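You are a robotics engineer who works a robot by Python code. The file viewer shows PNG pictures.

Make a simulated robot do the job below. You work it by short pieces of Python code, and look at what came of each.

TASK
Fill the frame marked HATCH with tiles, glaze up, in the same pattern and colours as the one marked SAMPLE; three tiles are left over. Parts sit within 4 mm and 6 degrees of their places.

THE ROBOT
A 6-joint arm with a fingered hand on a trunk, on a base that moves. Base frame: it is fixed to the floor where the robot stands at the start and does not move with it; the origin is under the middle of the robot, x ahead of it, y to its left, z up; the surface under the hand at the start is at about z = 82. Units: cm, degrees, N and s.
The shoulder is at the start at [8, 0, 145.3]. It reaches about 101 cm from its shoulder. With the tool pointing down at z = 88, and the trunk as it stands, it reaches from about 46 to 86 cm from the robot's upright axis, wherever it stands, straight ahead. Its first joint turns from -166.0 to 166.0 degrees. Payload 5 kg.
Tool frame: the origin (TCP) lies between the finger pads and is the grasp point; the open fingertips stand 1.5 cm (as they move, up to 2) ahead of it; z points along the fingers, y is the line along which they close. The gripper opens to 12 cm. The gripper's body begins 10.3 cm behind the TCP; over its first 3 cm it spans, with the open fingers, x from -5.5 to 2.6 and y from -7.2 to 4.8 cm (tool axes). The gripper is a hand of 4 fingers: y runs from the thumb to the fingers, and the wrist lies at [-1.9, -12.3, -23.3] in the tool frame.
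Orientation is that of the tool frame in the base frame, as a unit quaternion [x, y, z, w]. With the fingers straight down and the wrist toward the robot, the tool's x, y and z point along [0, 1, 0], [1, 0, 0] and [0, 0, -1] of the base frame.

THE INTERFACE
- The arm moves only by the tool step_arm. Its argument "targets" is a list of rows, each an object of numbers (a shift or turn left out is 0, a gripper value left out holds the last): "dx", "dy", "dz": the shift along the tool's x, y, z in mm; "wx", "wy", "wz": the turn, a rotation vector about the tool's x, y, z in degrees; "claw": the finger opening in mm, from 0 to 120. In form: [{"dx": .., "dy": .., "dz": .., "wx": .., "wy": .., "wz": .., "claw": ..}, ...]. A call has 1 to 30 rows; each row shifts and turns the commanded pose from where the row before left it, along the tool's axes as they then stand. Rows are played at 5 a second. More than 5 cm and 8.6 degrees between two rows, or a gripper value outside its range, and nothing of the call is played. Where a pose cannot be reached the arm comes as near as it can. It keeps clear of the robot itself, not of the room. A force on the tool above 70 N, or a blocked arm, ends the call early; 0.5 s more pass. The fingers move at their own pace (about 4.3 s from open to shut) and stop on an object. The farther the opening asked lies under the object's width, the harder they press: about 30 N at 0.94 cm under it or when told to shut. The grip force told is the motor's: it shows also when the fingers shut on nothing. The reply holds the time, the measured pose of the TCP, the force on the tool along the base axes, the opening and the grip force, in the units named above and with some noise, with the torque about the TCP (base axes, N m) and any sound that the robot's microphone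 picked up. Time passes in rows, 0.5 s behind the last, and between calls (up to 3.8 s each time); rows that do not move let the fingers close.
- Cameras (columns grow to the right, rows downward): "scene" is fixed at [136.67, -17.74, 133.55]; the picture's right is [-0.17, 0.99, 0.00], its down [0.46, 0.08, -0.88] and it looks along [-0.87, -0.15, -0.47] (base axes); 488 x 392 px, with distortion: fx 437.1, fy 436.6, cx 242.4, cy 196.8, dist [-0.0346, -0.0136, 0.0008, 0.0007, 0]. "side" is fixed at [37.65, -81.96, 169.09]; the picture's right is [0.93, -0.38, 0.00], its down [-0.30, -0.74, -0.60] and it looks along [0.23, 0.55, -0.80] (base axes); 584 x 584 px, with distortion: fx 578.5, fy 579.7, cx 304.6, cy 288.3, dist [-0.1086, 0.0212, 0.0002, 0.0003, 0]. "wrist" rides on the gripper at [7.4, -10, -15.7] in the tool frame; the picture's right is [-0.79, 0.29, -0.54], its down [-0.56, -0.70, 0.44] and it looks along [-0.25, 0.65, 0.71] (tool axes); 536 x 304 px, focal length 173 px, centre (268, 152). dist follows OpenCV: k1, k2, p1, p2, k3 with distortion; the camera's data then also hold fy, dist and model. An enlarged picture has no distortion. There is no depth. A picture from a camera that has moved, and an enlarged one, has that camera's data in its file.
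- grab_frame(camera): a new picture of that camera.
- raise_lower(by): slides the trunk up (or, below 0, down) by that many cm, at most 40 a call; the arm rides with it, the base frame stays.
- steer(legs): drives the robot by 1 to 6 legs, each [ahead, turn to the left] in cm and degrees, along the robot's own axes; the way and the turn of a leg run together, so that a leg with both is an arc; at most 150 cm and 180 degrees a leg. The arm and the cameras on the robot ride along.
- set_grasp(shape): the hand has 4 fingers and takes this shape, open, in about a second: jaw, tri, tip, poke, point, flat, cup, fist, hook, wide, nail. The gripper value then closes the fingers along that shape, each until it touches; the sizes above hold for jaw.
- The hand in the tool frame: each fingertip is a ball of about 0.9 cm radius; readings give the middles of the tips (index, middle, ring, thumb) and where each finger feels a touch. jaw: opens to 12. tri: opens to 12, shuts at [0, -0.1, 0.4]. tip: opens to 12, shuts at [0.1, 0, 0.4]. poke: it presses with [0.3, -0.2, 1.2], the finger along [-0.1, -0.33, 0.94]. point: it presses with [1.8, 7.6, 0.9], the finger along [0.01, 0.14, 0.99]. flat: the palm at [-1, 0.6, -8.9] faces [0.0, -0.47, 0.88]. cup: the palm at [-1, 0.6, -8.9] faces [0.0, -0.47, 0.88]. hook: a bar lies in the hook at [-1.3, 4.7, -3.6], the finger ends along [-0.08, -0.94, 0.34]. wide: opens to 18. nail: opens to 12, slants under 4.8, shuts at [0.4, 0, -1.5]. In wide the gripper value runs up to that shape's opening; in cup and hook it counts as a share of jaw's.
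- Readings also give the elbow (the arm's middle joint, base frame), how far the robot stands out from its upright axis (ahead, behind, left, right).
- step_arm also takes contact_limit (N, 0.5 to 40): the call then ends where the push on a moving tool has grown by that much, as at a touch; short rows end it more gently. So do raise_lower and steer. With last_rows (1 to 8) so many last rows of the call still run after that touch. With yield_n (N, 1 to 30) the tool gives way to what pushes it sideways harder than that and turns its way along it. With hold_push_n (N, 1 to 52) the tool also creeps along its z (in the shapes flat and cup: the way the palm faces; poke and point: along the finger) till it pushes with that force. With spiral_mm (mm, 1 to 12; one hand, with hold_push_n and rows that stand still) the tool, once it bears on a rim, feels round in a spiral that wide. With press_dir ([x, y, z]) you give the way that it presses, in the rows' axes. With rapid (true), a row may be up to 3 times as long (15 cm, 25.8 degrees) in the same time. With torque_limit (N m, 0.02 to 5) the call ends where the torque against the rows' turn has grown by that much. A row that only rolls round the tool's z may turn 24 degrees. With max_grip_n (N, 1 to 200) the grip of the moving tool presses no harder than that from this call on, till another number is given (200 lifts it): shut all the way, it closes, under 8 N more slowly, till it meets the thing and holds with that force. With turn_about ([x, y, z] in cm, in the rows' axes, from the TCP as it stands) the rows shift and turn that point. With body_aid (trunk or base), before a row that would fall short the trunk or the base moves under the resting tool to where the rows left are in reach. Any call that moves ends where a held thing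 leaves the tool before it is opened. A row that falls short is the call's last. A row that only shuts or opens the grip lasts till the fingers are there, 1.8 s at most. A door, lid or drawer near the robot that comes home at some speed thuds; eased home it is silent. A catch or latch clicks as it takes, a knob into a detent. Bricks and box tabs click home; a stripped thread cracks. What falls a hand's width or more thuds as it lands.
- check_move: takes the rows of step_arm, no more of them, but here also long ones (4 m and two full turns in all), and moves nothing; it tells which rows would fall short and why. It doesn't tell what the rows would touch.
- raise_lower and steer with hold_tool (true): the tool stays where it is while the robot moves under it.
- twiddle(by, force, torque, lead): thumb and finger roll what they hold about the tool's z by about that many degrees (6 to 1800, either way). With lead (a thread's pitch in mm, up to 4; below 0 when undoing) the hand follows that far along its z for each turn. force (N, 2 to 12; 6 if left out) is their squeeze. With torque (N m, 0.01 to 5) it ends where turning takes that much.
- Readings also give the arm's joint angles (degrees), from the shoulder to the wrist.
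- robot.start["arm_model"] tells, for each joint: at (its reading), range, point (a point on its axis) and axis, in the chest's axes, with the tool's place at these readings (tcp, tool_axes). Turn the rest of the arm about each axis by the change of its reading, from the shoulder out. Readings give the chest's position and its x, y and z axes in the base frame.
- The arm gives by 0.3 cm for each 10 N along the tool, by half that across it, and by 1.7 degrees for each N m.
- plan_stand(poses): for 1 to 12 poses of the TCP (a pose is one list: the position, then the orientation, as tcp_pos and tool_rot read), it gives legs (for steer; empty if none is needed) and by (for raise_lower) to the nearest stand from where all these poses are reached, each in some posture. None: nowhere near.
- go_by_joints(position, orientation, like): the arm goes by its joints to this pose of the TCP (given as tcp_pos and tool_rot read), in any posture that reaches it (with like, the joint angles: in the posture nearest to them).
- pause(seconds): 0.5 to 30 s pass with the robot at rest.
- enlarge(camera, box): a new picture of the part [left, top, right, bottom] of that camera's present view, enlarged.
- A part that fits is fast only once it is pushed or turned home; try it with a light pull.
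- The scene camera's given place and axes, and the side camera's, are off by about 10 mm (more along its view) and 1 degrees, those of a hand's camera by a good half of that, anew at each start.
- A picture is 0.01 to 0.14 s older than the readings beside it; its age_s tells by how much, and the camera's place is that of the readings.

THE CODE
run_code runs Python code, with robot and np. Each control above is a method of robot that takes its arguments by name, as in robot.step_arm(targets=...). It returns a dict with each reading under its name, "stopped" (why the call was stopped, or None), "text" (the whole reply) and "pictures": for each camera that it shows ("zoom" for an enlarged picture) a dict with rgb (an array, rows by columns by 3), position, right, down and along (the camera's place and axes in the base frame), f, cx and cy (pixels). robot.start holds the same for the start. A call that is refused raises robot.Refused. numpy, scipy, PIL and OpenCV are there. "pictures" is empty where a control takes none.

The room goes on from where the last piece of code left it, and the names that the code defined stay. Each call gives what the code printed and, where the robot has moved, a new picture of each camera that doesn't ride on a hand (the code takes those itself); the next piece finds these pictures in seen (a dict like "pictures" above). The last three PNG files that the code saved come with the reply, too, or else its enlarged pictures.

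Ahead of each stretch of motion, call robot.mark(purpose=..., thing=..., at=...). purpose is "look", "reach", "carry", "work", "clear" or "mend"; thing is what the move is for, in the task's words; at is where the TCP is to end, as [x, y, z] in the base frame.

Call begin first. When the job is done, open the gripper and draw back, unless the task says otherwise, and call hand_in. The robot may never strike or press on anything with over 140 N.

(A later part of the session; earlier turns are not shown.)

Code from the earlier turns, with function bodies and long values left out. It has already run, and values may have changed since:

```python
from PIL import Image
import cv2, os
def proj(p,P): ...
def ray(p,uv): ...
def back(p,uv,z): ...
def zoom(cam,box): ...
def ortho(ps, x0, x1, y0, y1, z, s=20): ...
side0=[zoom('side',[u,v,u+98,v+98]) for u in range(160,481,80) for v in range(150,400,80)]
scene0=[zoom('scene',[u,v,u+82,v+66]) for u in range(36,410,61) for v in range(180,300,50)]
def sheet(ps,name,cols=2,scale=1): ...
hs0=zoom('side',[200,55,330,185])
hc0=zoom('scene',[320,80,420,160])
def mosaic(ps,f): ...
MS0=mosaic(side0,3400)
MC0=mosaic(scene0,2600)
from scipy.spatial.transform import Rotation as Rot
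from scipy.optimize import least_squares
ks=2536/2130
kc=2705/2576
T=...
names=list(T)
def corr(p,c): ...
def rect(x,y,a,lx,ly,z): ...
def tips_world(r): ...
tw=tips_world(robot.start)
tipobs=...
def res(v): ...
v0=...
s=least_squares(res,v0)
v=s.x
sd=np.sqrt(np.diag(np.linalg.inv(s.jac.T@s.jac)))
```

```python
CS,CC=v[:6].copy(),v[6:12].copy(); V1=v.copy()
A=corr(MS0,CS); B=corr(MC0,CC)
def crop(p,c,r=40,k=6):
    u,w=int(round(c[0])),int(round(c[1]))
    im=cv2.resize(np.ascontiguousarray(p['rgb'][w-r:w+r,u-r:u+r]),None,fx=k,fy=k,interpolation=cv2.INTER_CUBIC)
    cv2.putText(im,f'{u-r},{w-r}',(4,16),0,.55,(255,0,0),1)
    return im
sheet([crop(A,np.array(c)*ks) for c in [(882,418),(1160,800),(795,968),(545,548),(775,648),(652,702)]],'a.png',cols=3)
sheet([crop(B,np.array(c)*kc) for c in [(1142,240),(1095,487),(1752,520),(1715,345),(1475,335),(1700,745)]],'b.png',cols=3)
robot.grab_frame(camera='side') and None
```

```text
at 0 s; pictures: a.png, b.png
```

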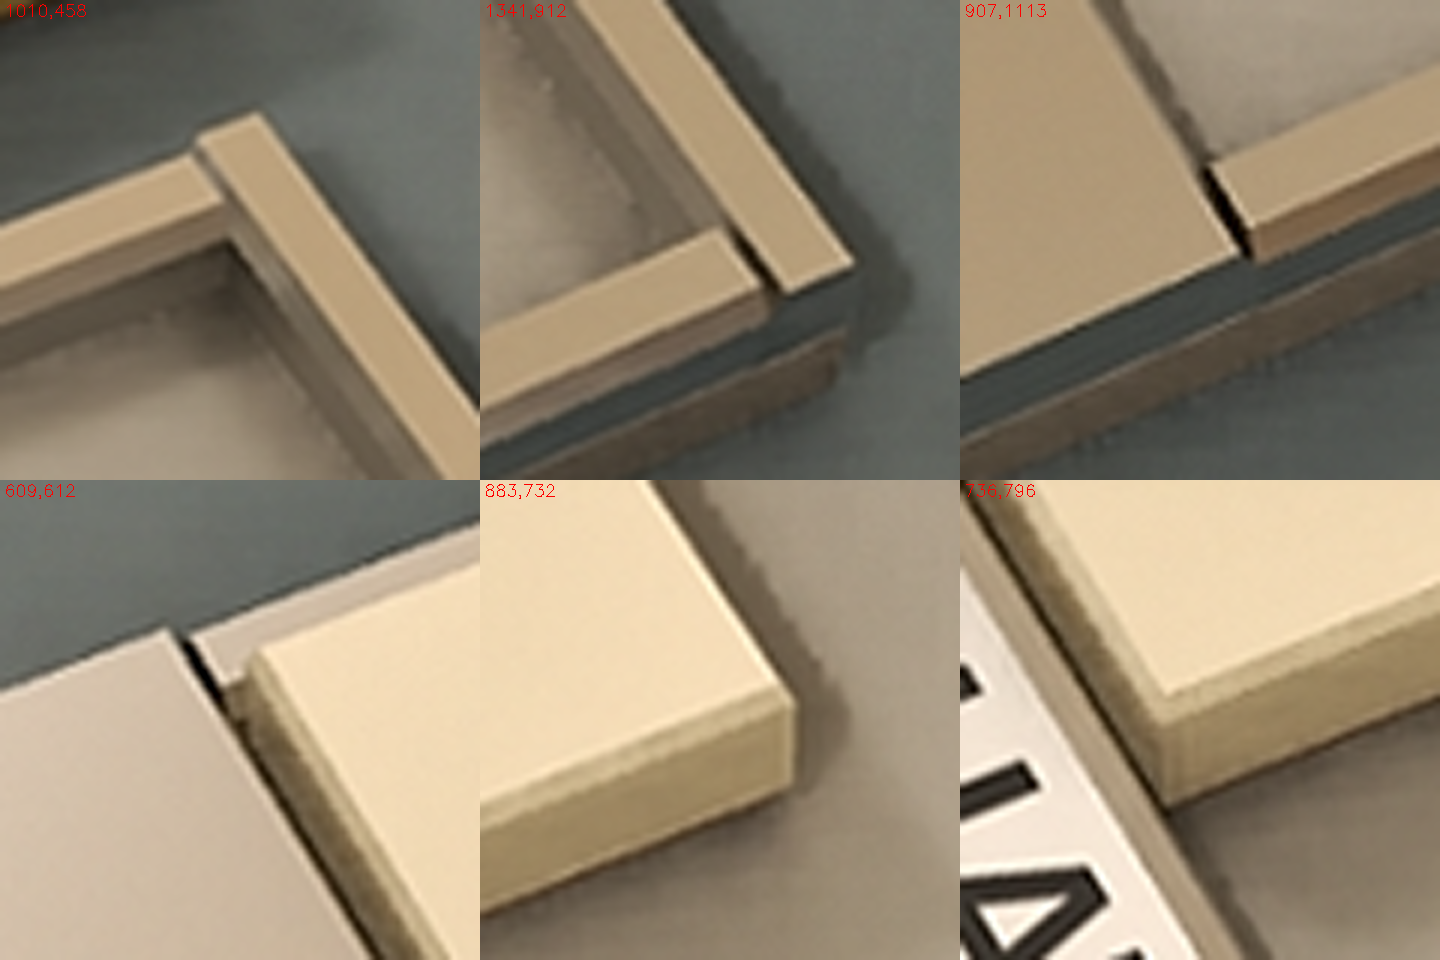

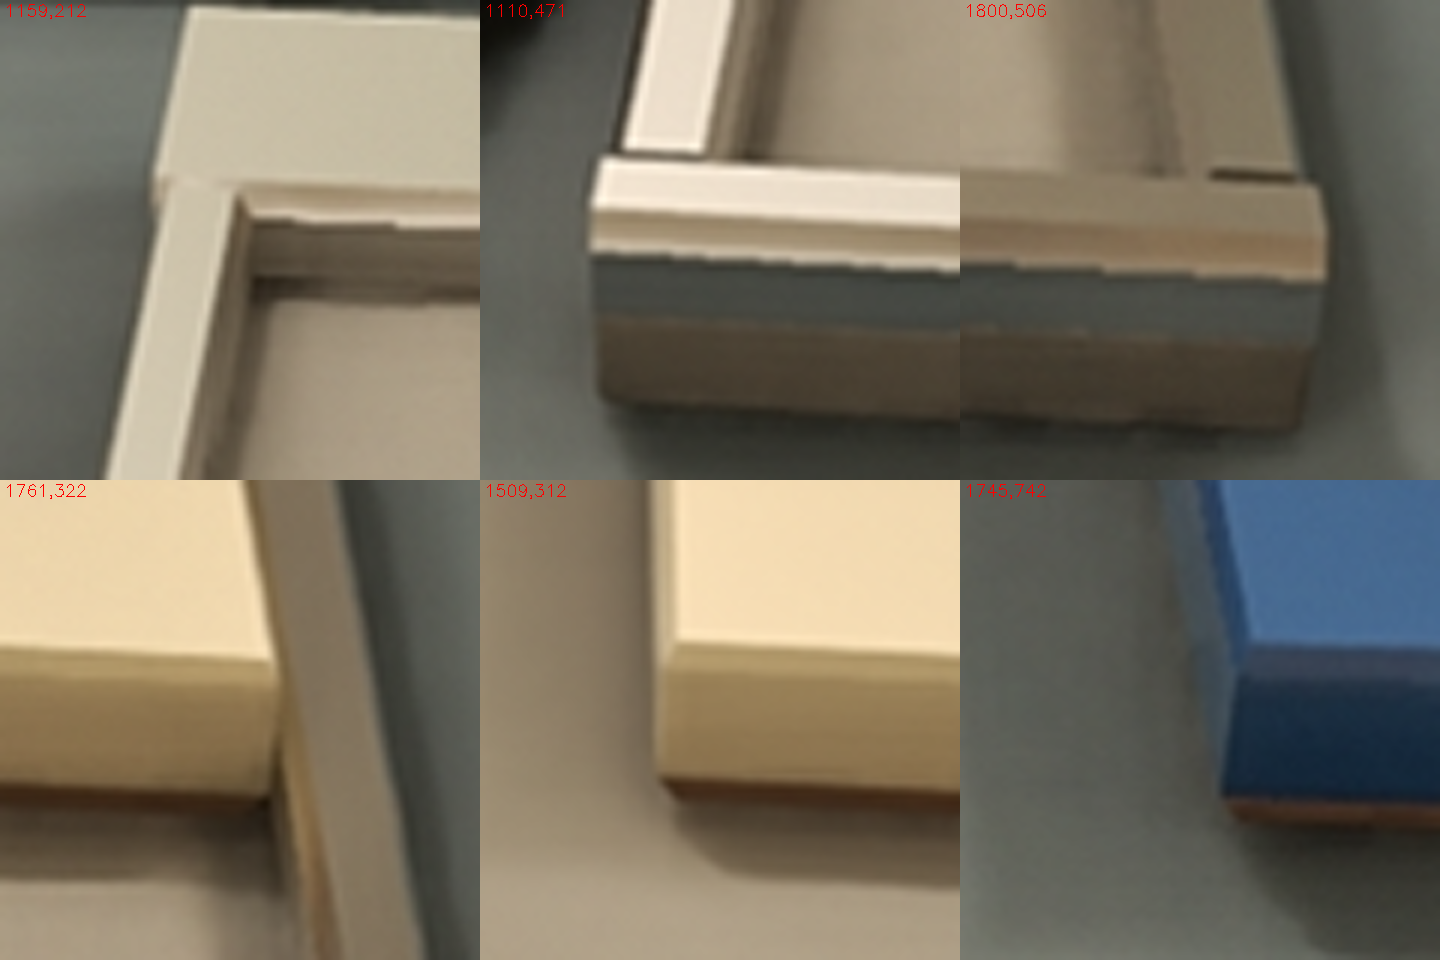

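```python
def tri(ps,uvs):
    M=np.zeros((3,3)); b=np.zeros(3)
    for p,uv in zip(ps,uvs):
        r=ray(p,uv); r/=np.linalg.norm(r); N=np.eye(3)-np.outer(r,r); M+=N; b+=N@p['position']
    X=np.linalg.solve(M,b)
    return X,max(np.linalg.norm(proj(p,X)-uv) for p,uv in zip(ps,uvs))
def cp(o,x): return np.array(o)+(np.array(x)+.5)/6-.5
s1,s2,s3,s4,s5,s6=(1010,458),(1341,912),(907,1113),(609,612),(883,732),(736,796)
c1,c2,c3,c4,c5=(1159,212),(1110,471),(1800,506),(1761,322),(1509,312)
F={'farL_in':(cp(s1,(197,139)),cp(c3,(357,186))),'farL_out':(cp(s1,(259,112)),cp(c3,(366,232))),
'leftF_out':(cp(s1,(189,154)),cp(c3,(336,174))),'leftF_in':(cp(s1,(223,203)),cp(c3,(250,170))),
'farR_in':(cp(s2,(306,295)),cp(c2,(122,157))),'farR_out':(cp(s2,(373,262)),cp(c2,(112,207))),
'rightF_in':(cp(s2,(241,229)),cp(c2,(222,152))),'rightF_out':(cp(s2,(282,285)),cp(c2,(143,150))),
'nearR_in':(cp(s3,(278,252)),cp(c1,(157,177))),
'basetop':(cp(s2,(368,328)),cp(c2,(115,316))),'basebot':(cp(s2,(358,381)),cp(c2,(122,398))),
'tileFR':(cp(s5,(298,200)),cp(c5,(198,160))),'tileFRch':(cp(s5,(315,227)),cp(c5,(180,187))),'tileFRbot':(cp(s5,(313,302)),cp(c5,(180,295)))}
x0,y0,a0=V1[-3:]
def loc(P):
    c,s=np.cos(np.radians(a0)),np.sin(np.radians(a0)); d=np.array(P)-[x0,y0,0]
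    return np.array([c*d[0]+s*d[1]+3,-s*d[0]+c*d[1]-4.5,d[2]])
for k,(a,b) in F.items():
    X,e=tri([A,B],[a,b]); print(k,loc(X),round(e,2))
zr=84.13
for k,u in dict(nearL_in=cp(s4,(166,148)),leftN_out=cp(s4,(190,156)),leftN_in=cp(s4,(225,208)),rightN_in=cp(s3,(251,165)),rightN_out=cp(s3,(291,227))).items(): print(k,loc(back(A,u,zr)))
print('wall top FL',loc(back(A,cp(s1,(231,240)),zr-.15)),'NR',loc(back(B,cp(c1,(250,218)),zr-.15)))
for u in (cp(s4,(260,168)),cp(s5,(298,200)),cp(s6,(208,216))): print(loc(back(A,u,84.71)))
print(loc(back(B,cp(c4,(271,180)),84.71)),loc(back(B,cp(c4,(279,207)),84.58)),loc(back(B,cp(c5,(197,318)),83.51)))
```

```text
farL_in [15.058  0.636 84.246] 0.6
farL_out [15.457  0.634 84.271] 0.52
leftF_out [14.962  0.548 84.246] 0.38
leftF_in [14.954  0.128 84.241] 0.15
farR_in [ 14.979 -21.541  84.251] 0.2
farR_out [ 15.394 -21.532  84.251] 0.46
rightF_in [ 14.901 -21.038  84.253] 0.14
rightF_out [ 14.906 -21.437  84.249] 0.35
nearR_in [ -0.137 -21.521  84.244] 0.13
basetop [ 15.463 -21.525  83.606] 0.4
basebot [ 15.486 -21.505  83.093] 0.17
tileFR [ 5.853 -8.828 84.763] 0.1
tileFRch [ 5.906 -8.923 84.611] 0.12
tileFRbot [ 5.929 -8.886 83.904] 0.09
nearL_in [-0.05   0.733 84.13 ]
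leftN_out [ 0.043  0.622 84.13 ]
leftN_in [ 0.057  0.2   84.13 ]
rightN_in [  0.013 -20.963  84.13 ]
rightN_out [  0.022 -21.364  84.13 ]
wall top FL [14.984  0.056 83.98 ] NR [ -0.144 -20.964  83.98 ]
[ 0.168 -0.083 84.71 ]
[ 5.874 -8.797 84.71 ]
[ 0.159 -8.824 84.71 ]
[ 5.819 -0.086 84.71 ] [ 5.888 -0.036 84.58 ] [ 5.563 -8.764 83.51 ]
at 0 s; pictures: none, as the robot has not moved
```

```python
from scipy.ndimage import map_coordinates, gaussian_filter
def feat(p):
    if '_f' not in p:
        p['_f']=gaussian_filter(np.sqrt(p['rgb'].astype(np.float32)+4),(0.7,0.7,0))
    return p['_f']
def samp(p,uv):
    f=feat(p)
    return np.stack([map_coordinates(f[...,c],[uv[...,1],uv[...,0]],order=1,mode='nearest') for c in range(3)],-1)
def gradprof(p,uv,n,rad,step=.25):
    t=np.arange(-rad,rad+1e-6,step); tang=np.c_[-n[:,1],n[:,0]]
    Q=uv[:,None]+t[None,:,None]*n[:,None]; G=0
    for k in(-1.5,0,1.5):
        o=(k*tang)[:,None]
        G=G+samp(p,Q+o+.5*n[:,None])-samp(p,Q+o-.5*n[:,None])
    return t,np.linalg.norm(G/3,axis=-1)
def findedge(p,uv,n,rad,thr=.12):
    t,G=gradprof(p,uv,n,rad)
    pk=(G[:,1:-1]>=G[:,:-2])&(G[:,1:-1]>G[:,2:])&(G[:,1:-1]>thr)
    sc=np.where(pk,np.sqrt(G[:,1:-1])*np.exp(-.5*(t[1:-1]/(rad*.6))**2),0)
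    i=sc.argmax(1)+1; ok=sc.max(1)>0
    # centroid refine
    W=np.clip(G-0.6*G[np.arange(len(i)),i][:,None],0,None)*(np.abs(t[None]-t[i][:,None])<=1.6)
    tt=(W*t).sum(1)/np.maximum(W.sum(1),1e-9)
    return uv+tt[:,None]*n,ok
SID=[np.array(a,float) for a in([1,0,0],[0,1,0],[-1,0,0],[0,-1,0])]
# geometry: u, gap, chamfer width, chamfer height, depth of side bottom
def tile_pts(nx,ny,geo,spec):
    u,g,cw,ch,sb=geo; k,lev,t=spec[:,0].astype(int),spec[:,1].astype(int),spec[:,2]
    N=np.array(SID)[k]; Tn=np.c_[-N[:,1],N[:,0],0*t]
    half=np.array([nx*u-g,ny*u-g,0])/2
    P=N*half+Tn*half*t[:,None]-N*(np.array([cw,0,0])[lev])[:,None]
    P[:,2]=-np.array([0,ch,sb])[lev]
    return P,Tn
def tile_spec(nx,ny,R,c,p,levels=(0,1,2),dens=5):
    vd=R.T@(p['position']-c); vd/=np.linalg.norm(vd); sp=[]
    for k,N in enumerate(SID):
        L=ny if k%2==0 else nx
        chv=.9*(N@vd)+.44*vd[2]; lv=[]
        if chv<0.05 or chv>0.45: lv.append(0)
        if chv>0.45 and (N@vd<0.02 or N@vd>0.2): lv.append(1)
        if N@vd>0.2: lv.append(2)
        for l in lv:
            if l in levels: sp+=[(k,l,t) for t in np.linspace(-1+.2/L,1-.2/L,int(L*3*dens))]
    return np.array(sp)
def Rz(a): return Rot.from_euler('z',a,degrees=True).as_matrix()
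def normals(p,P,Tn):
    uv=proj(p,P); d=proj(p,P+.01*Tn)-uv; d/=np.linalg.norm(d,axis=1)[:,None]
    return uv,np.c_[-d[:,1],d[:,0]]
v=np.r_[V1[:12],V1[12],.09,.075,.15,.88,V1[14],V1[15],V1[16:]]
for it in range(4):
    cams=[corr(MS0,v[:6]),corr(MC0,v[6:12])]; feat(MS0); feat(MC0); obs=[]
    for i,n in enumerate(names):
        nx,ny=T[n][:2]; x,y,an=v[19+3*i:22+3*i]; c=np.array([x,y,v[18] if n=='C0' else v[17]]); R=Rz(an)
        for j,p in enumerate(cams):
            sp=tile_spec(nx,ny,R,c,p); P,Tn=tile_pts(nx,ny,v[12:17],sp)
            uv,nn=normals(p,c+P@R.T,Tn@R.T); e,ok=findedge([MS0,MC0][j],uv,nn,3 if it<2 else 2.2)
            obs.append((i,j,sp[ok],e[ok],nn[ok]))
    def res2(v,tips=None):
        cams=[corr(MS0,v[:6]),corr(MC0,v[6:12])]; r=[]
        for i,j,sp,e,nn in obs:
            n=names[i]; nx,ny=T[n][:2]; x,y,an=v[19+3*i:22+3*i]; c=np.array([x,y,v[18] if n=='C0' else v[17]])
            P,_=tile_pts(nx,ny,v[12:17],sp)
            d=((proj(cams[j],c+P@Rz(an).T)-e)*nn).sum(1)
            r.append(np.sign(d)*np.sqrt(np.log1p((d/.5)**2))*.5)
        for cam,p,P,uv in (tips or tipobs):
            r.append((proj(corr(p,v[:6] if cam=='side' else v[6:12]),P)-uv)/3)
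        r.append(v[:12]); r.append([(v[12]-3)/.01])
        return np.concatenate(r)
    s=least_squares(res2,v); v=s.x
    print(v[:19],np.std(s.fun[:-23]),len(s.fun))
V2=v.copy()
for i,n in enumerate(names): print(n,v[19+3*i:22+3*i])
```

```text
[-0.797 -0.298  1.124 -0.352  0.008  0.324  0.385 -0.733 -0.332  0.029 -0.638  0.741  2.996  0.086  0.071  0.142  0.857 84.097 84.693] 0.20578849343395816 4641
[-0.786 -0.311  1.12  -0.344  0.016  0.326  0.381 -0.746 -0.334  0.035 -0.637  0.732  2.996  0.088  0.071  0.143  0.857 84.096 84.692] 0.18206832317600216 4632
[-0.785 -0.309  1.12  -0.345  0.016  0.326  0.38  -0.745 -0.336  0.034 -0.636  0.733  2.996  0.088  0.071  0.143  0.857 84.097 84.693] 0.17603009255996255 4629
[-0.785 -0.309  1.12  -0.345  0.016  0.326  0.379 -0.745 -0.336  0.034 -0.637  0.732  2.996  0.088  0.071  0.143  0.857 84.097 84.693] 0.1754573505290766 4629
C23 [67.686 -0.041  6.686]
Y12 [77.484  0.604 -1.223]
B22 [ 77.809  -6.141 -33.494]
Y11 [71.367 -8.069  5.056]
T11 [67.685 -7.742  8.771]
B12a [ 79.209 -12.601   7.799]
T12 [ 78.656 -19.457  27.338]
C22 [ 79.618 -26.609   3.73 ]
D12 [ 81.401 -33.106   4.529]
D11a [ 70.406 -36.449  -5.601]
D11b [ 63.012 -37.314   0.619]
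B12b [ 47.54  -24.198  10.949]
B12c [ 53.286 -29.272   0.038]
B11 [ 48.458 -30.782   7.724]
T22 [ 51.334 -36.714   8.392]
C0 [ 60.213 -17.781   5.172]
at 0 s; pictures: none, as the robot has not moved
```

```python
CS,CC=V2[:6].copy(),V2[6:12].copy(); A=corr(MS0,CS); B=corr(MC0,CC); GEO=V2[12:17].copy()
x0,y0,a0=V2[-3:]
for k,(a,b) in F.items():
    X,e=tri([A,B],[a,b]); print(k,loc(X),round(e,2))
def frame_pts(w):
    x,y,an,z,hx,hy,wd,wn=w; P=[];Tn=[]
    for yy in(hy,hy+wd):
        for t in np.linspace(0,7,25): P.append([t,yy,0]);Tn.append([1,0,0])
        for t in np.linspace(-7,7,50): P.append([t,-yy,0]);Tn.append([1,0,0])
    for xx in(hx,hx+wd):
        for t in np.linspace(-10,10,60): P.append([xx,t,0]);Tn.append([0,1,0])
    for t in np.linspace(-10,-5,20): P.append([-hx,t,0]);Tn.append([0,1,0])
    for t in np.r_[np.linspace(-10,-5,20),np.linspace(5,10,20)]: P.append([-hx-wn,t,0]);Tn.append([0,1,0])
    R=Rz(an); return np.array(P)@R.T+[x,y,z],np.array(Tn)@R.T
def fit_frame(A,B,w):
    for it in range(3):
        ob=[]
        for p in(A,B):
            uv,nn=normals(p,*frame_pts(w)); e,ok=findedge(p,uv,nn,3.5 if it==0 else 2); ob.append((p,e,nn,ok))
        s=least_squares(lambda w:np.concatenate([((proj(p,frame_pts(w)[0])-e)*nn).sum(1)[ok] for p,e,nn,ok in ob]),w,loss='cauchy',f_scale=.5); w=s.x
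    print(w,np.median(abs(s.fun))); return w
c=np.array([x0,y0,0])+Rz(a0)@[4.5,-6,0]
FW=fit_frame(A,B,np.array([c[0],c[1],a0-.1,84.19,7.62,10.63,.41,2.0]))
print(loc([*FW[:2],0]))
# vertical profiles down the faces toward the scene camera
def faceview(p,c,an,xface,y0_,y1_,z0,z1,s=200):
    Z,Y=np.meshgrid(z1-np.arange(int((z1-z0)*s))/s,y0_+np.arange(int((y1_-y0_)*s))/s,indexing='ij')
    P=np.stack([0*Z+xface,Y,Z],-1)@Rz(an).T+[c[0],c[1],0]
    uv=proj(p,P).astype(np.float32); im=cv2.remap(p['rgb'],uv[...,0],uv[...,1],cv2.INTER_CUBIC)
    for k in range(0,im.shape[0],20): cv2.line(im,(0,k),(25 if k%100==0 else 10,k),(255,0,0),1)
    return im
TP={n:V2[19+3*i:22+3*i].copy() for i,n in enumerate(names)}
ims=[faceview(B,TP['B12a'],TP['B12a'][2],2.95,-1.8,0,84.1-1.6,84.6),faceview(B,TP['C0'],a0,2.95,-4.8,-3,84.69-1.6,85.19),
 faceview(B,FW,FW[2],-7.55,-10.8,-9,84.69-1.6,85.19),faceview(B,FW,FW[2],8.12,-11.4,-9.6,84.1-1.6,84.6)]
sheet(ims,'a.png',cols=4); robot.grab_frame(camera='side') and None
```

```text
farL_in [15.105  0.616 84.185] 0.32
farL_out [15.507  0.614 84.21 ] 0.22
leftF_out [15.009  0.528 84.185] 0.12
leftF_in [15.003  0.107 84.181] 0.19
farR_in [ 15.097 -21.615  84.196] 0.14
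farR_out [ 15.514 -21.605  84.196] 0.24
rightF_in [ 15.017 -21.111  84.198] 0.3
rightF_out [ 15.023 -21.511  84.194] 0.14
nearR_in [ -0.109 -21.607  84.185] 0.34
basetop [ 15.582 -21.599  83.549] 0.12
basebot [ 15.603 -21.58   83.034] 0.26
tileFR [ 5.882 -8.876 84.709] 0.1
tileFRch [ 5.935 -8.97  84.557] 0.1
tileFRbot [ 5.956 -8.934 83.847] 0.11
[ 65.241 -23.344   5.194  84.195   7.599  10.612   0.415   2.022] 0.09953473706047869
[  7.506 -10.494   0.   ]
at 0 s; pictures: a.png
```

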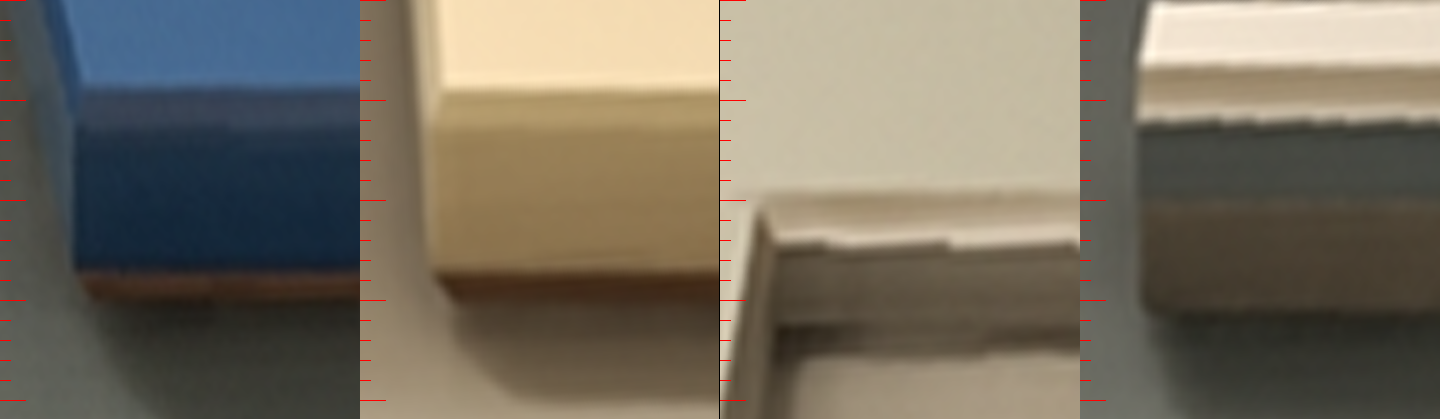

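```python
from scipy.spatial.transform import Slerp
R0=np.array([[0,1,0],[1,0,0],[0,0,-1.]])
def Rt(yaw): return Rz(yaw)@R0
def fr(r0,r1,c0,c1):
    l=np.array([7.5-3*(r0+r1+1)/2,10.5-3*(c0+c1+1)/2,0]); return (Rz(FW[2])@l)[:2]+FW[:2]
CELL={'B22':(3,4,3,4),'T12':(4,4,5,6),'B12a':(2,3,6,6),'Y12':(0,1,6,6),'B12b':(0,0,0,1),'D11a':(0,0,2,2),'D11b':(3,3,5,5),'D12':(1,2,0,0),'T22':(1,2,1,2),'B12c':(0,1,3,3),'Y11':(2,2,3,3),'C23':(0,2,4,5),'C0':(3,4,0,2)}
# hand yaw offset from tile heading at pick, from frame heading at place
YAW={'B22':(0,0),'T12':(0,0),'B12a':(-90,-90),'Y12':(-90,-90),'B12b':(-90,0),'D11a':(0,0),'D11b':(0,0),'D12':(-90,-90),'T22':(0,0),'B12c':(-90,0),'Y11':(-90,-90),'C23':(-90,-90)}
last=robot.start
def pose(r=None):
    r=r or last; return np.array(r['tcp_pos'],float),Rot.from_quat(r['tool_rot']).as_matrix()
def rows_from(poses,p,R,claws=None):
    rows=[]
    for i,(q,Q) in enumerate(poses):
        d=R.T@(np.array(q)-p)*10; w=np.degrees(Rot.from_matrix(R.T@Q).as_rotvec())
        row=dict(zip(('dx','dy','dz','wx','wy','wz'),map(float,np.r_[d,w])))
        if claws is not None and claws[i] is not None: row['claw']=float(claws[i])
        rows.append(row); p,R=np.array(q),Q
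    return rows
p,R=pose()
for n in YAW:
    ps=[([*TP[n][:2],90],Rt(TP[n][2]+YAW[n][0])),([*TP[n][:2],84.5],Rt(TP[n][2]+YAW[n][0])),([*fr(*CELL[n]),90],Rt(FW[2]+YAW[n][1])),([*fr(*CELL[n]),85],Rt(FW[2]+YAW[n][1]))]
    print(n,fr(*CELL[n]),robot.check_move(targets=rows_from(ps,p,R))['text'])
robot.mark(purpose='reach',thing='big blue square tile',at=[77.8,-6.1,84.7])
last=robot.set_grasp(shape='tip'); print(last['text'])
hs1=zoom('side',[200,55,330,185]); hc1=zoom('scene',[320,80,420,160]); r1=last
sheet([hs1,hc1],'c.png')
```

```text
B22 [ 60.895 -25.245] every row is in reach
fingertips at the last pose, as now bent (base frame): [[67.6, -23.8, 84.6], [67.9, -26.0, 84.5], [68.1, -28.2, 85.0], [54.1, -25.9, 84.8]]
T12 [ 59.945 -31.357] would fall short: row 2 (row 2: the arm is stretched; short by 1.9 cm and 0.0 degrees; another posture of the arm reaches the last pose; with body_aid the robot looks for a place from which the rows are in reach)
fingertips at the last pose, as now bent (base frame): [[66.7, -30.0, 84.6], [67.0, -32.1, 84.6], [67.2, -34.3, 85.1], [53.1, -32.0, 84.8]]
B12a [ 64.562 -32.443] would fall short: row 2 (row 2: the arm is stretched; short by 4.6 cm and 0.0 degrees; another posture of the arm reaches the last pose; with body_aid the robot looks for a place from which the rows are in reach)
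fingertips at the last pose, as now bent (base frame): [[66.0, -39.1, 84.7], [63.8, -39.4, 84.6], [61.6, -39.6, 85.1], [64.0, -25.6, 84.8]]
Y12 [ 70.537 -31.9  ] would fall short: row 1, 2, 3 (row 1: the arm is stretched; short by 0.6 cm and 2.0 degrees; another posture of the arm reaches the last pose; with body_aid the robot looks for a place from which the rows are in reach)
fingertips at the last pose, as now bent (base frame): [[72.0, -38.6, 84.7], [69.8, -38.9, 84.6], [67.6, -39.1, 85.1], [70.0, -25.0, 84.8]]
B12b [ 70.537 -15.332] every row is in reach
fingertips at the last pose, as now bent (base frame): [[77.3, -13.9, 84.7], [77.6, -16.1, 84.6], [77.8, -18.3, 85.1], [63.7, -16.0, 84.8]]
D11a [ 70.945 -19.813] every row is in reach
fingertips at the last pose, as now bent (base frame): [[77.7, -18.4, 84.7], [78.0, -20.6, 84.6], [78.2, -22.8, 85.1], [64.1, -20.4, 84.8]]
D11b [ 62.796 -29.591] every row is in reach
fingertips at the last pose, as now bent (base frame): [[69.5, -28.2, 84.7], [69.8, -30.4, 84.6], [70.0, -32.6, 85.1], [56.0, -30.2, 84.8]]
D12 [ 65.92  -14.245] would fall short: row 1, 2, 3 (row 1: the arm is stretched; short by 4.1 cm and 10.0 degrees; another posture of the arm reaches the last pose; with body_aid the robot looks for a place from which the rows are in reach)
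fingertips at the last pose, as now bent (base frame): [[67.4, -21.0, 84.6], [65.2, -21.3, 84.5], [63.0, -21.5, 85.0], [65.3, -7.4, 84.8]]
T22 [ 66.327 -18.727] every row is in reach
fingertips at the last pose, as now bent (base frame): [[73.1, -17.3, 84.6], [73.4, -19.5, 84.5], [73.6, -21.7, 85.0], [59.5, -19.4, 84.8]]
B12c [ 69.722 -22.937] every row is in reach
fingertips at the last pose, as now bent (base frame): [[76.5, -21.5, 84.7], [76.8, -23.7, 84.6], [77.0, -25.9, 85.1], [62.9, -23.6, 84.8]]
Y11 [ 65.241 -23.344] every row is in reach
fingertips at the last pose, as now bent (base frame): [[66.7, -30.1, 84.7], [64.5, -30.4, 84.6], [62.3, -30.6, 85.1], [64.7, -16.5, 84.8]]
C23 [ 68.636 -27.554] every row is in reach
fingertips at the last pose, as now bent (base frame): [[70.1, -34.3, 84.7], [67.9, -34.6, 84.6], [65.7, -34.8, 85.1], [68.1, -20.7, 84.8]]
clock: 0.9
tcp_pos: [58.84, -8.9, 105.95]
tool_rot: [0.708, 0.707, 0.0, -0.001]
wrist_force: [0.6, -0.2, 0.5]
ft_torque: [-0.03, -0.01, -0.04]
width: 11.59
gripper_force: 0.0
shape: tip
fingertips: [[0.01, 6.45, 0.48], [-1.23, -0.38, -4.94], [-3.24, -0.92, -6.28], [0.01, -6.99, 0.17]]
joint angles: [15.7, 14.8, 0.0, 122.4, 9.5, -101.1, -10.7]
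elbow: [21.66, -3.7, 106.7]
trunk travel left (down, up): [-73.2, 10.8]
robot x, y, heading: [-0.09, -0.3, -0.1]
stands out: [66.5, 29.6, 33.8, 33.8]
chest position: [-0.05, 0.04, 145.25]
chest axes: [[1.0, 0.0, 0.0], [0.0, 1.0, 0.0], [0.0, 0.0, 1.0]]
at 1 s; pictures: scene, side, c.png
```

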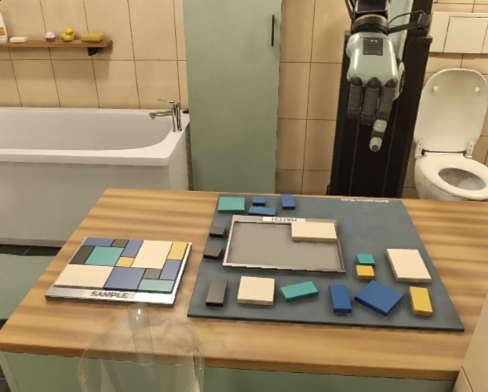

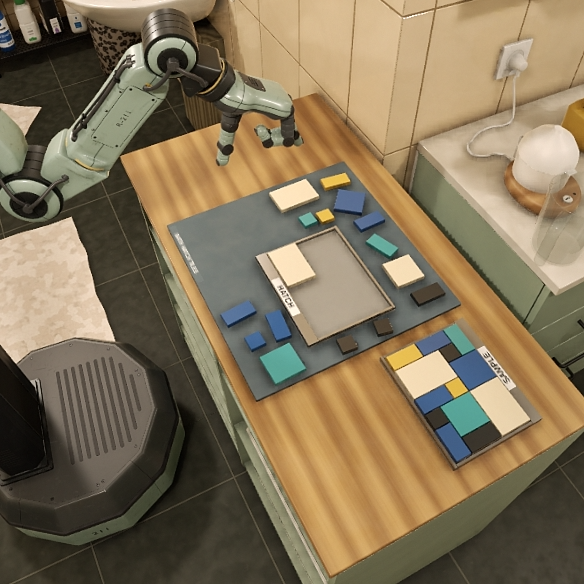

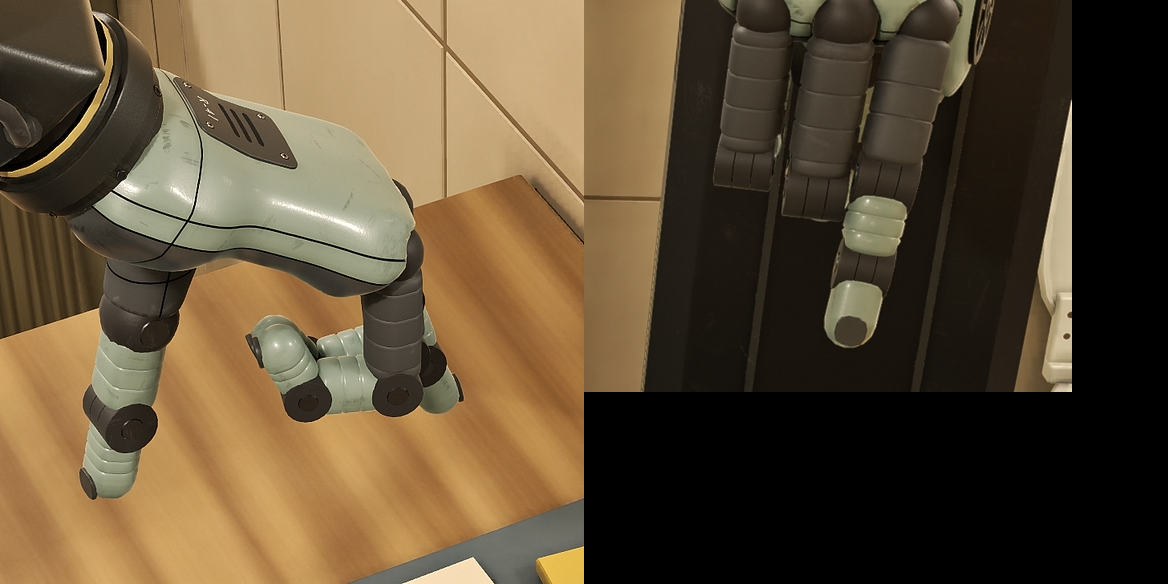

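```python
AM=robot.start['arm_model']
def fk(q,full=False):
    R=np.eye(3); t=np.zeros(3); pts=[]
    for i in range(7):
        pts.append(R@np.array(AM['point'][i])+t)
        if i==2: continue
        a=np.array(AM['axis'][i]); c=np.array(AM['point'][i])
        Ri=Rot.from_rotvec(a*np.radians(q[i]-AM['at'][i])).as_matrix()
        t=t+R@(c-Ri@c); R=R@Ri
    out=R@np.array(AM['tcp'])+t,R@np.array(AM['tool_axes']).T
    return out+(np.array(pts),) if full else out
def ik(P,Q,chest,q0=None):
    q0=np.array(AM['at'] if q0 is None else q0)
    def f(q):
        p,R=fk(q); return np.r_[p+chest-P,20*Rot.from_matrix(R.T@Q).as_rotvec(),1e-4*(q-q0)]
    s=least_squares(f,q0); return s.x,np.linalg.norm(s.fun[:6])
for dz in(-12,-20):
    print(dz)
    for n in YAW:
        o=[]
        for P,Q in[([*TP[n][:2],84.5],Rt(TP[n][2]+YAW[n][0])),([*fr(*CELL[n]),90],Rt(FW[2]+YAW[n][1]))]:
            ch=np.array([0,0,145.25+dz]); q,e=ik(np.array(P),Q,ch); o+=[np.round(q[[0,1,3,4,5,6]]).astype(int),round(e,1),np.round(fk(q,True)[2][3]+ch).astype(int)]
        print(n,*o)
print(robot.plan_stand(poses=[[*map(float,TP[n][:2]),84.5,*map(float,Rot.from_matrix(Rt(TP[n][2]+YAW[n][0])).as_quat())] for n in YAW])['text'])
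```

```text
-12
B22 [  1  32  76 -19 -76  32] 0.0 [ 33   0 101] [ 35  23 101  23 -94 -32] 0.0 [ 24 -11  97]
T12 [ 24  46  50  29 -73 -54] 0.0 [ 37 -13 108] [ 41  27  95  26 -94 -38] 0.0 [ 24 -14  99]
B12a [  1  50  44 -37 -88  81] 0.0 [ 41   0 110] [ 21  33  85 -33 -98  54] 0.0 [ 32  -9 101]
Y12 [-11  54  35 -36 -96 100] 0.0 [ 43   7 112] [ 18  41  70 -34 -93  59] 0.0 [ 36  -9 105]
B12b [  20    4  118  -32 -100   48] 0.0 [14 -2 93] [ 20  28  93  15 -87 -21] 0.0 [29 -8 99]
D11a [ 37  38  65  19 -71 -32] 0.0 [ 31 -17 104] [ 24  31  88  17 -86 -26] 0.0 [ 30 -10 100]
D11b [ 43  32  77  25 -81 -41] 0.0 [ 26 -17 101] [ 37  28  93  24 -92 -36] 0.0 [ 26 -14  99]
D12 [ 17  65  12 -38 -63  81] 1.8 [ 45 -11 119] [   2   30   90  -39 -109   66] 0.0 [ 31  -1 100]
T22 [ 52  22  93  32 -94 -52] 0.0 [ 20 -15  97] [ 25  25  98  18 -90 -25] 0.0 [27 -9 98]
B12c [  21   16  102  -35 -101   57] 0.0 [22 -5 95] [ 28  31  87  19 -86 -28] 0.0 [ 30 -11 100]
Y11 [  -4   35   70  -38 -102   79] 0.0 [ 35   2 102] [  12   30   89  -36 -104   59] 0.0 [ 31  -5 100]
C23 [ -12   31   78  -39 -108   82] 0.0 [ 32   5 100] [ 15  36  78 -35 -98  60] 0.0 [ 34  -7 103]
-20
B22 [  1  36  83 -19 -87  28] 0.0 [35  0 95] [  35   29  107   24 -105  -27] 0.0 [ 27 -13  92]
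T12 [ 24  48  60  28 -84 -48] 0.0 [ 38 -13 101] [  41   33  100   26 -104  -33] 0.0 [ 27 -16  93]
B12a [  1  50  55 -37 -98  74] 0.0 [ 42   0 102] [  21   38   90  -34 -106   48] 0.0 [ 34 -10  96]
Y12 [ -11   53   49  -38 -107   92] 0.0 [ 42   7 104] [  18   45   76  -34 -102   53] 0.0 [ 38 -10  99]
B12b [  20   10  126  -34 -111   40] 0.0 [19 -4 86] [ 20  34  98  15 -97 -19] 0.0 [32 -9 94]
D11a [ 37  41  73  18 -82 -28] 0.0 [ 32 -18  97] [ 24  36  93  17 -96 -22] 0.0 [ 33 -11  95]
D11b [ 43  35  84  24 -91 -37] 0.0 [ 28 -18  94] [  37   34   98   25 -102  -31] 0.0 [ 29 -16  94]
D12 [ 17  71  12 -36 -71  77] 0.3 [ 46 -11 116] [   2   35   95  -42 -117   58] 0.0 [35 -1 94]
T22 [  52   27  100   33 -104  -46] 0.0 [ 21 -17  91] [  25   31  104   18 -101  -22] 0.0 [ 30 -10  92]
B12c [  21   21  110  -37 -111   49] 0.0 [25 -7 89] [ 28  36  93  19 -97 -25] 0.0 [ 32 -13  95]
Y11 [  -4   39   78  -40 -110   72] 0.0 [36  2 96] [  12   36   94  -38 -112   52] 0.0 [34 -5 94]
C23 [ -12   35   86  -42 -117   74] 0.0 [34  5 94] [  15   41   84  -36 -107   53] 0.0 [37 -8 97]
legs: [[0.0, -45.0], [10.61, 0.0], [0.0, 45.0]]
by: -10.0
at 1 s; pictures: scene, side
```

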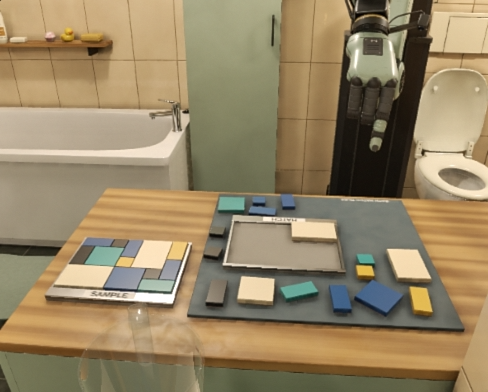

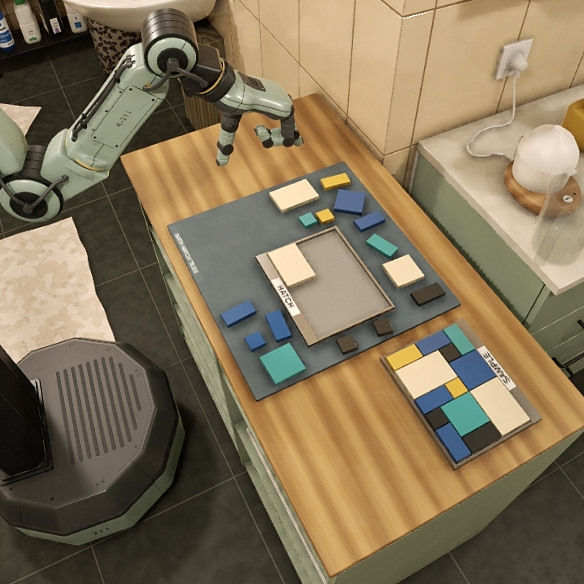

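```python
LOG=[]
def show(r):
    p,R=pose(r); e=Rot.from_matrix(R@R0.T).as_euler('xyz',degrees=True)
    tw=tips_world(r)
    print('t',r['clock'],'tcp',p,'rpy',e.round(2),'F',r['wrist_force'],'w',r['width'],'gf',r['gripper_force'],'stop',r['stopped'],'chest',r['chest position'])
    print('   tips',r['fingertips'][0],r['fingertips'][3],'world',tw[0].round(2),tw[3].round(2),{k:r[k] for k in r if k not in robot.start})
def step(rows,**kw):
    global last
    last=robot.step_arm(targets=rows,**kw); LOG.append({k:v for k,v in last.items() if k!='pictures'}); show(last); return last
def path(pts,Q,claw=None,vmax=3.2,wmax=7.5,nmin=3,rnd=2.5,rot=(0.0,1.0),claw_from=0.0):
    # smooth path from the present pose through pts (corners rounded), eased at both ends
    p,R=pose(); P=[p]+[np.array(a,float) for a in pts]; D=[P[0]]
    for i in range(1,len(P)-1):
        a,b=P[i-1]-P[i],P[i+1]-P[i]; la,lb=np.linalg.norm(a),np.linalg.norm(b)
        A_=P[i]+a/la*min(rnd,la*.5); B_=P[i]+b/lb*min(rnd,lb*.5)
        D+=[(1-t)**2*A_+2*t*(1-t)*P[i]+t*t*B_ for t in np.linspace(0,1,10)]
    D=np.array(D+[P[-1]]); S=np.r_[0,np.cumsum(np.linalg.norm(np.diff(D,axis=0),axis=1)+1e-9)]
    w=Rot.from_matrix(R.T@Q).as_rotvec()
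    for n in range(nmin,31):
        t=np.arange(n+1)/n; u=.5-.5*np.cos(np.pi*t); u=.85*u+.15*t
        ur=np.clip((u-rot[0])/(rot[1]-rot[0]),0,1)
        if np.diff(u).max()*S[-1]<=vmax and np.diff(ur).max()*np.degrees(np.linalg.norm(w))<=wmax: break
    poses=[(np.array([np.interp(a*S[-1],S,D[:,k]) for k in range(3)]),R@Rot.from_rotvec(w*b).as_matrix()) for a,b in zip(u[1:],ur[1:])]
    return rows_from(poses,p,R,[claw if a>=claw_from else None for a in u[1:]])
robot.mark(purpose='reach',thing='big blue square tile',at=[77.8,-6.1,84.7])
last=robot.raise_lower(by=-12); show(last)
n='B22'
step(path([[*TP[n][:2]-[2,0],89.5],[*TP[n][:2],87.0]],Rt(TP[n][2]),claw=72))
def zat(cam,P,half=None):
    p=corr(robot.start['pictures'][cam],CS if cam=='side' else CC); u,w=proj(p,P)
    h=half or (49 if cam=='side' else 41); hv=h if cam=='side' else h*392/488
    H,W=p['rgb'].shape[:2]; u=np.clip(u,h,W-h); w=np.clip(w,hv,H-hv)
    return zoom(cam,[round(u-h),round(w-hv),round(u+h),round(w+hv)])
def look(P,half=None):
    return zat('side',P,half),zat('scene',P,half)
def cor2(ab): return corr(ab[0],CS),corr(ab[1],CC)
def draw_tips(p,r,k=1.5):
    im=cv2.resize(np.ascontiguousarray(p['rgb']),None,fx=k,fy=k,interpolation=cv2.INTER_CUBIC)
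    for P in tips_world(r)[[0,3]]:
        uv=(proj(p,P))*k; rr=.9*p['f']/((P-p['position'])@p['along'])*k
        cv2.circle(im,tuple(int(a*8) for a in uv),int(rr*8),(255,0,0),1,cv2.LINE_AA,3)
    return im
ab=look(pose()[0]); r2=last; ab2=ab
sheet([draw_tips(p,last) for p in cor2(ab)],'a.png')
```

```text
t 2.9 tcp [58.93 -8.94 93.98] rpy [0.08 0.08 0.  ] F [-0.5, -1.4, -0.8] w 11.59 gf 0.1 stop None chest [-0.09, -0.04, 133.22]
   tips [0.01, 6.45, 0.48] [0.01, -6.99, 0.17] world [65.38 -8.93 93.49] [51.94 -8.93 93.82] {}
t 5.5 tcp [77.59 -6.07 86.91] rpy [ -0.01  -0.26 -33.38] F [0.5, 0.2, 0.1] w 7.22 gf 0.1 stop None chest [-0.08, -0.04, 133.22]
   tips [-0.02, 4.34, 0.49] [0.02, -4.61, 0.38] world [81.2  -8.48 86.44] [73.75 -3.52 86.51] {"joints allow a turn about the tool's z of": [70.0, -110.0]}
at 5 s; pictures: scene, side, a.png
```

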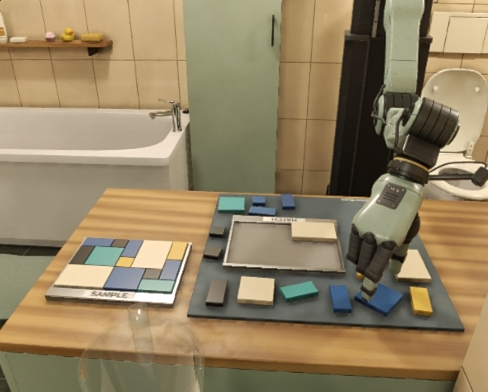

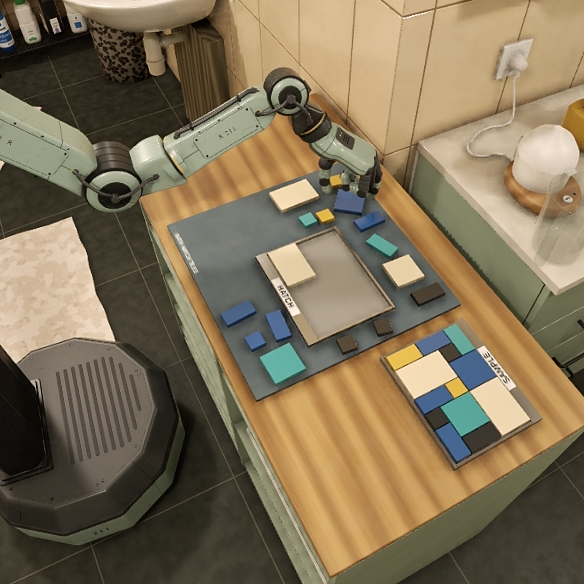

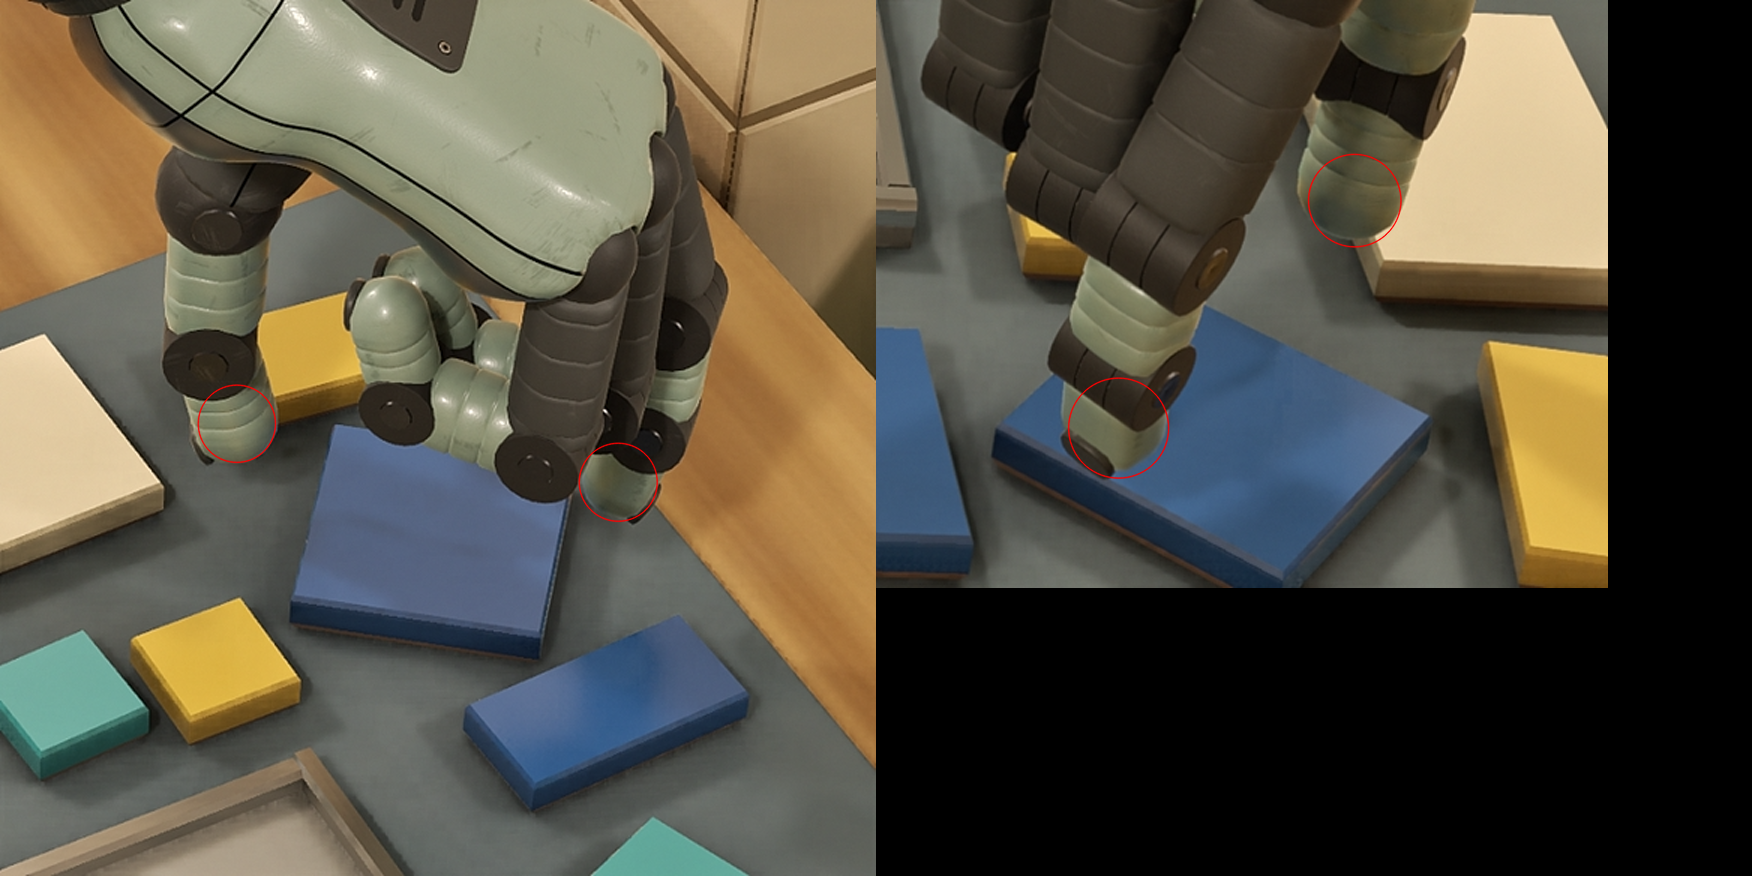

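```python
OFF=np.zeros(3)   # vision minus robot readings
def tipcrops(ab,r,size=300,cm=1.7,off=None):
    off=OFF if off is None else off; out=[]
    for p in cor2(ab):
        for P in tips_world(r)[[0,3]]+off:
            uv=proj(p,P); s=p['f']/((P-p['position'])@p['along']); k=size/(2*cm*s)
            M=np.array([[k,0,size/2-k*uv[0]],[0,k,size/2-k*uv[1]]])
            im=cv2.warpAffine(np.ascontiguousarray(p['rgb']),M,(size,size),flags=cv2.INTER_CUBIC)
            d=P-p['position']; d/=np.linalg.norm(d); e1=np.cross(d,[0,0,1.]); e1/=np.linalg.norm(e1); e2=np.cross(d,e1)
            for a in np.linspace(0,2*np.pi,48,endpoint=False):
                q=(proj(p,P+.9*(np.cos(a)*e1+np.sin(a)*e2))-uv)*k+size/2
                cv2.circle(im,(int(round(q[0])),int(round(q[1]))),1,(255,0,0),-1)
            out.append(im)
    return out
def cor2(ab):
    o=[corr(ab[0],CS),corr(ab[1],CC)]
    for p in o: p['cx']-=.5; p['cy']-=.5
    return o
M=np.array([A['right'],A['down'],B['right'],B['down']]); o=np.linalg.lstsq(M,[-.04,-.02,-.08,-.10],rcond=None)[0]; print(o,M@o)
sheet(tipcrops(ab2,r2,400)+tipcrops((hs1,hc1),r1,400),'a.png',cols=4)
for i in range(3):
    r=robot.grab_frame(camera='wrist'); print({k:r[k] for k in r if k not in('pictures','text')})
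Image.fromarray(r['pictures']['wrist']['rgb']).resize((1072,608),Image.BICUBIC).save('c.png')
```

```text
[-0.047 -0.063  0.1  ] [-0.02   0.003 -0.054 -0.115]
{'stopped': None, 'taken': ''}
{'stopped': None, 'taken': ''}
{'stopped': None, 'taken': ''}
at 5 s; pictures: a.png, c.png
```

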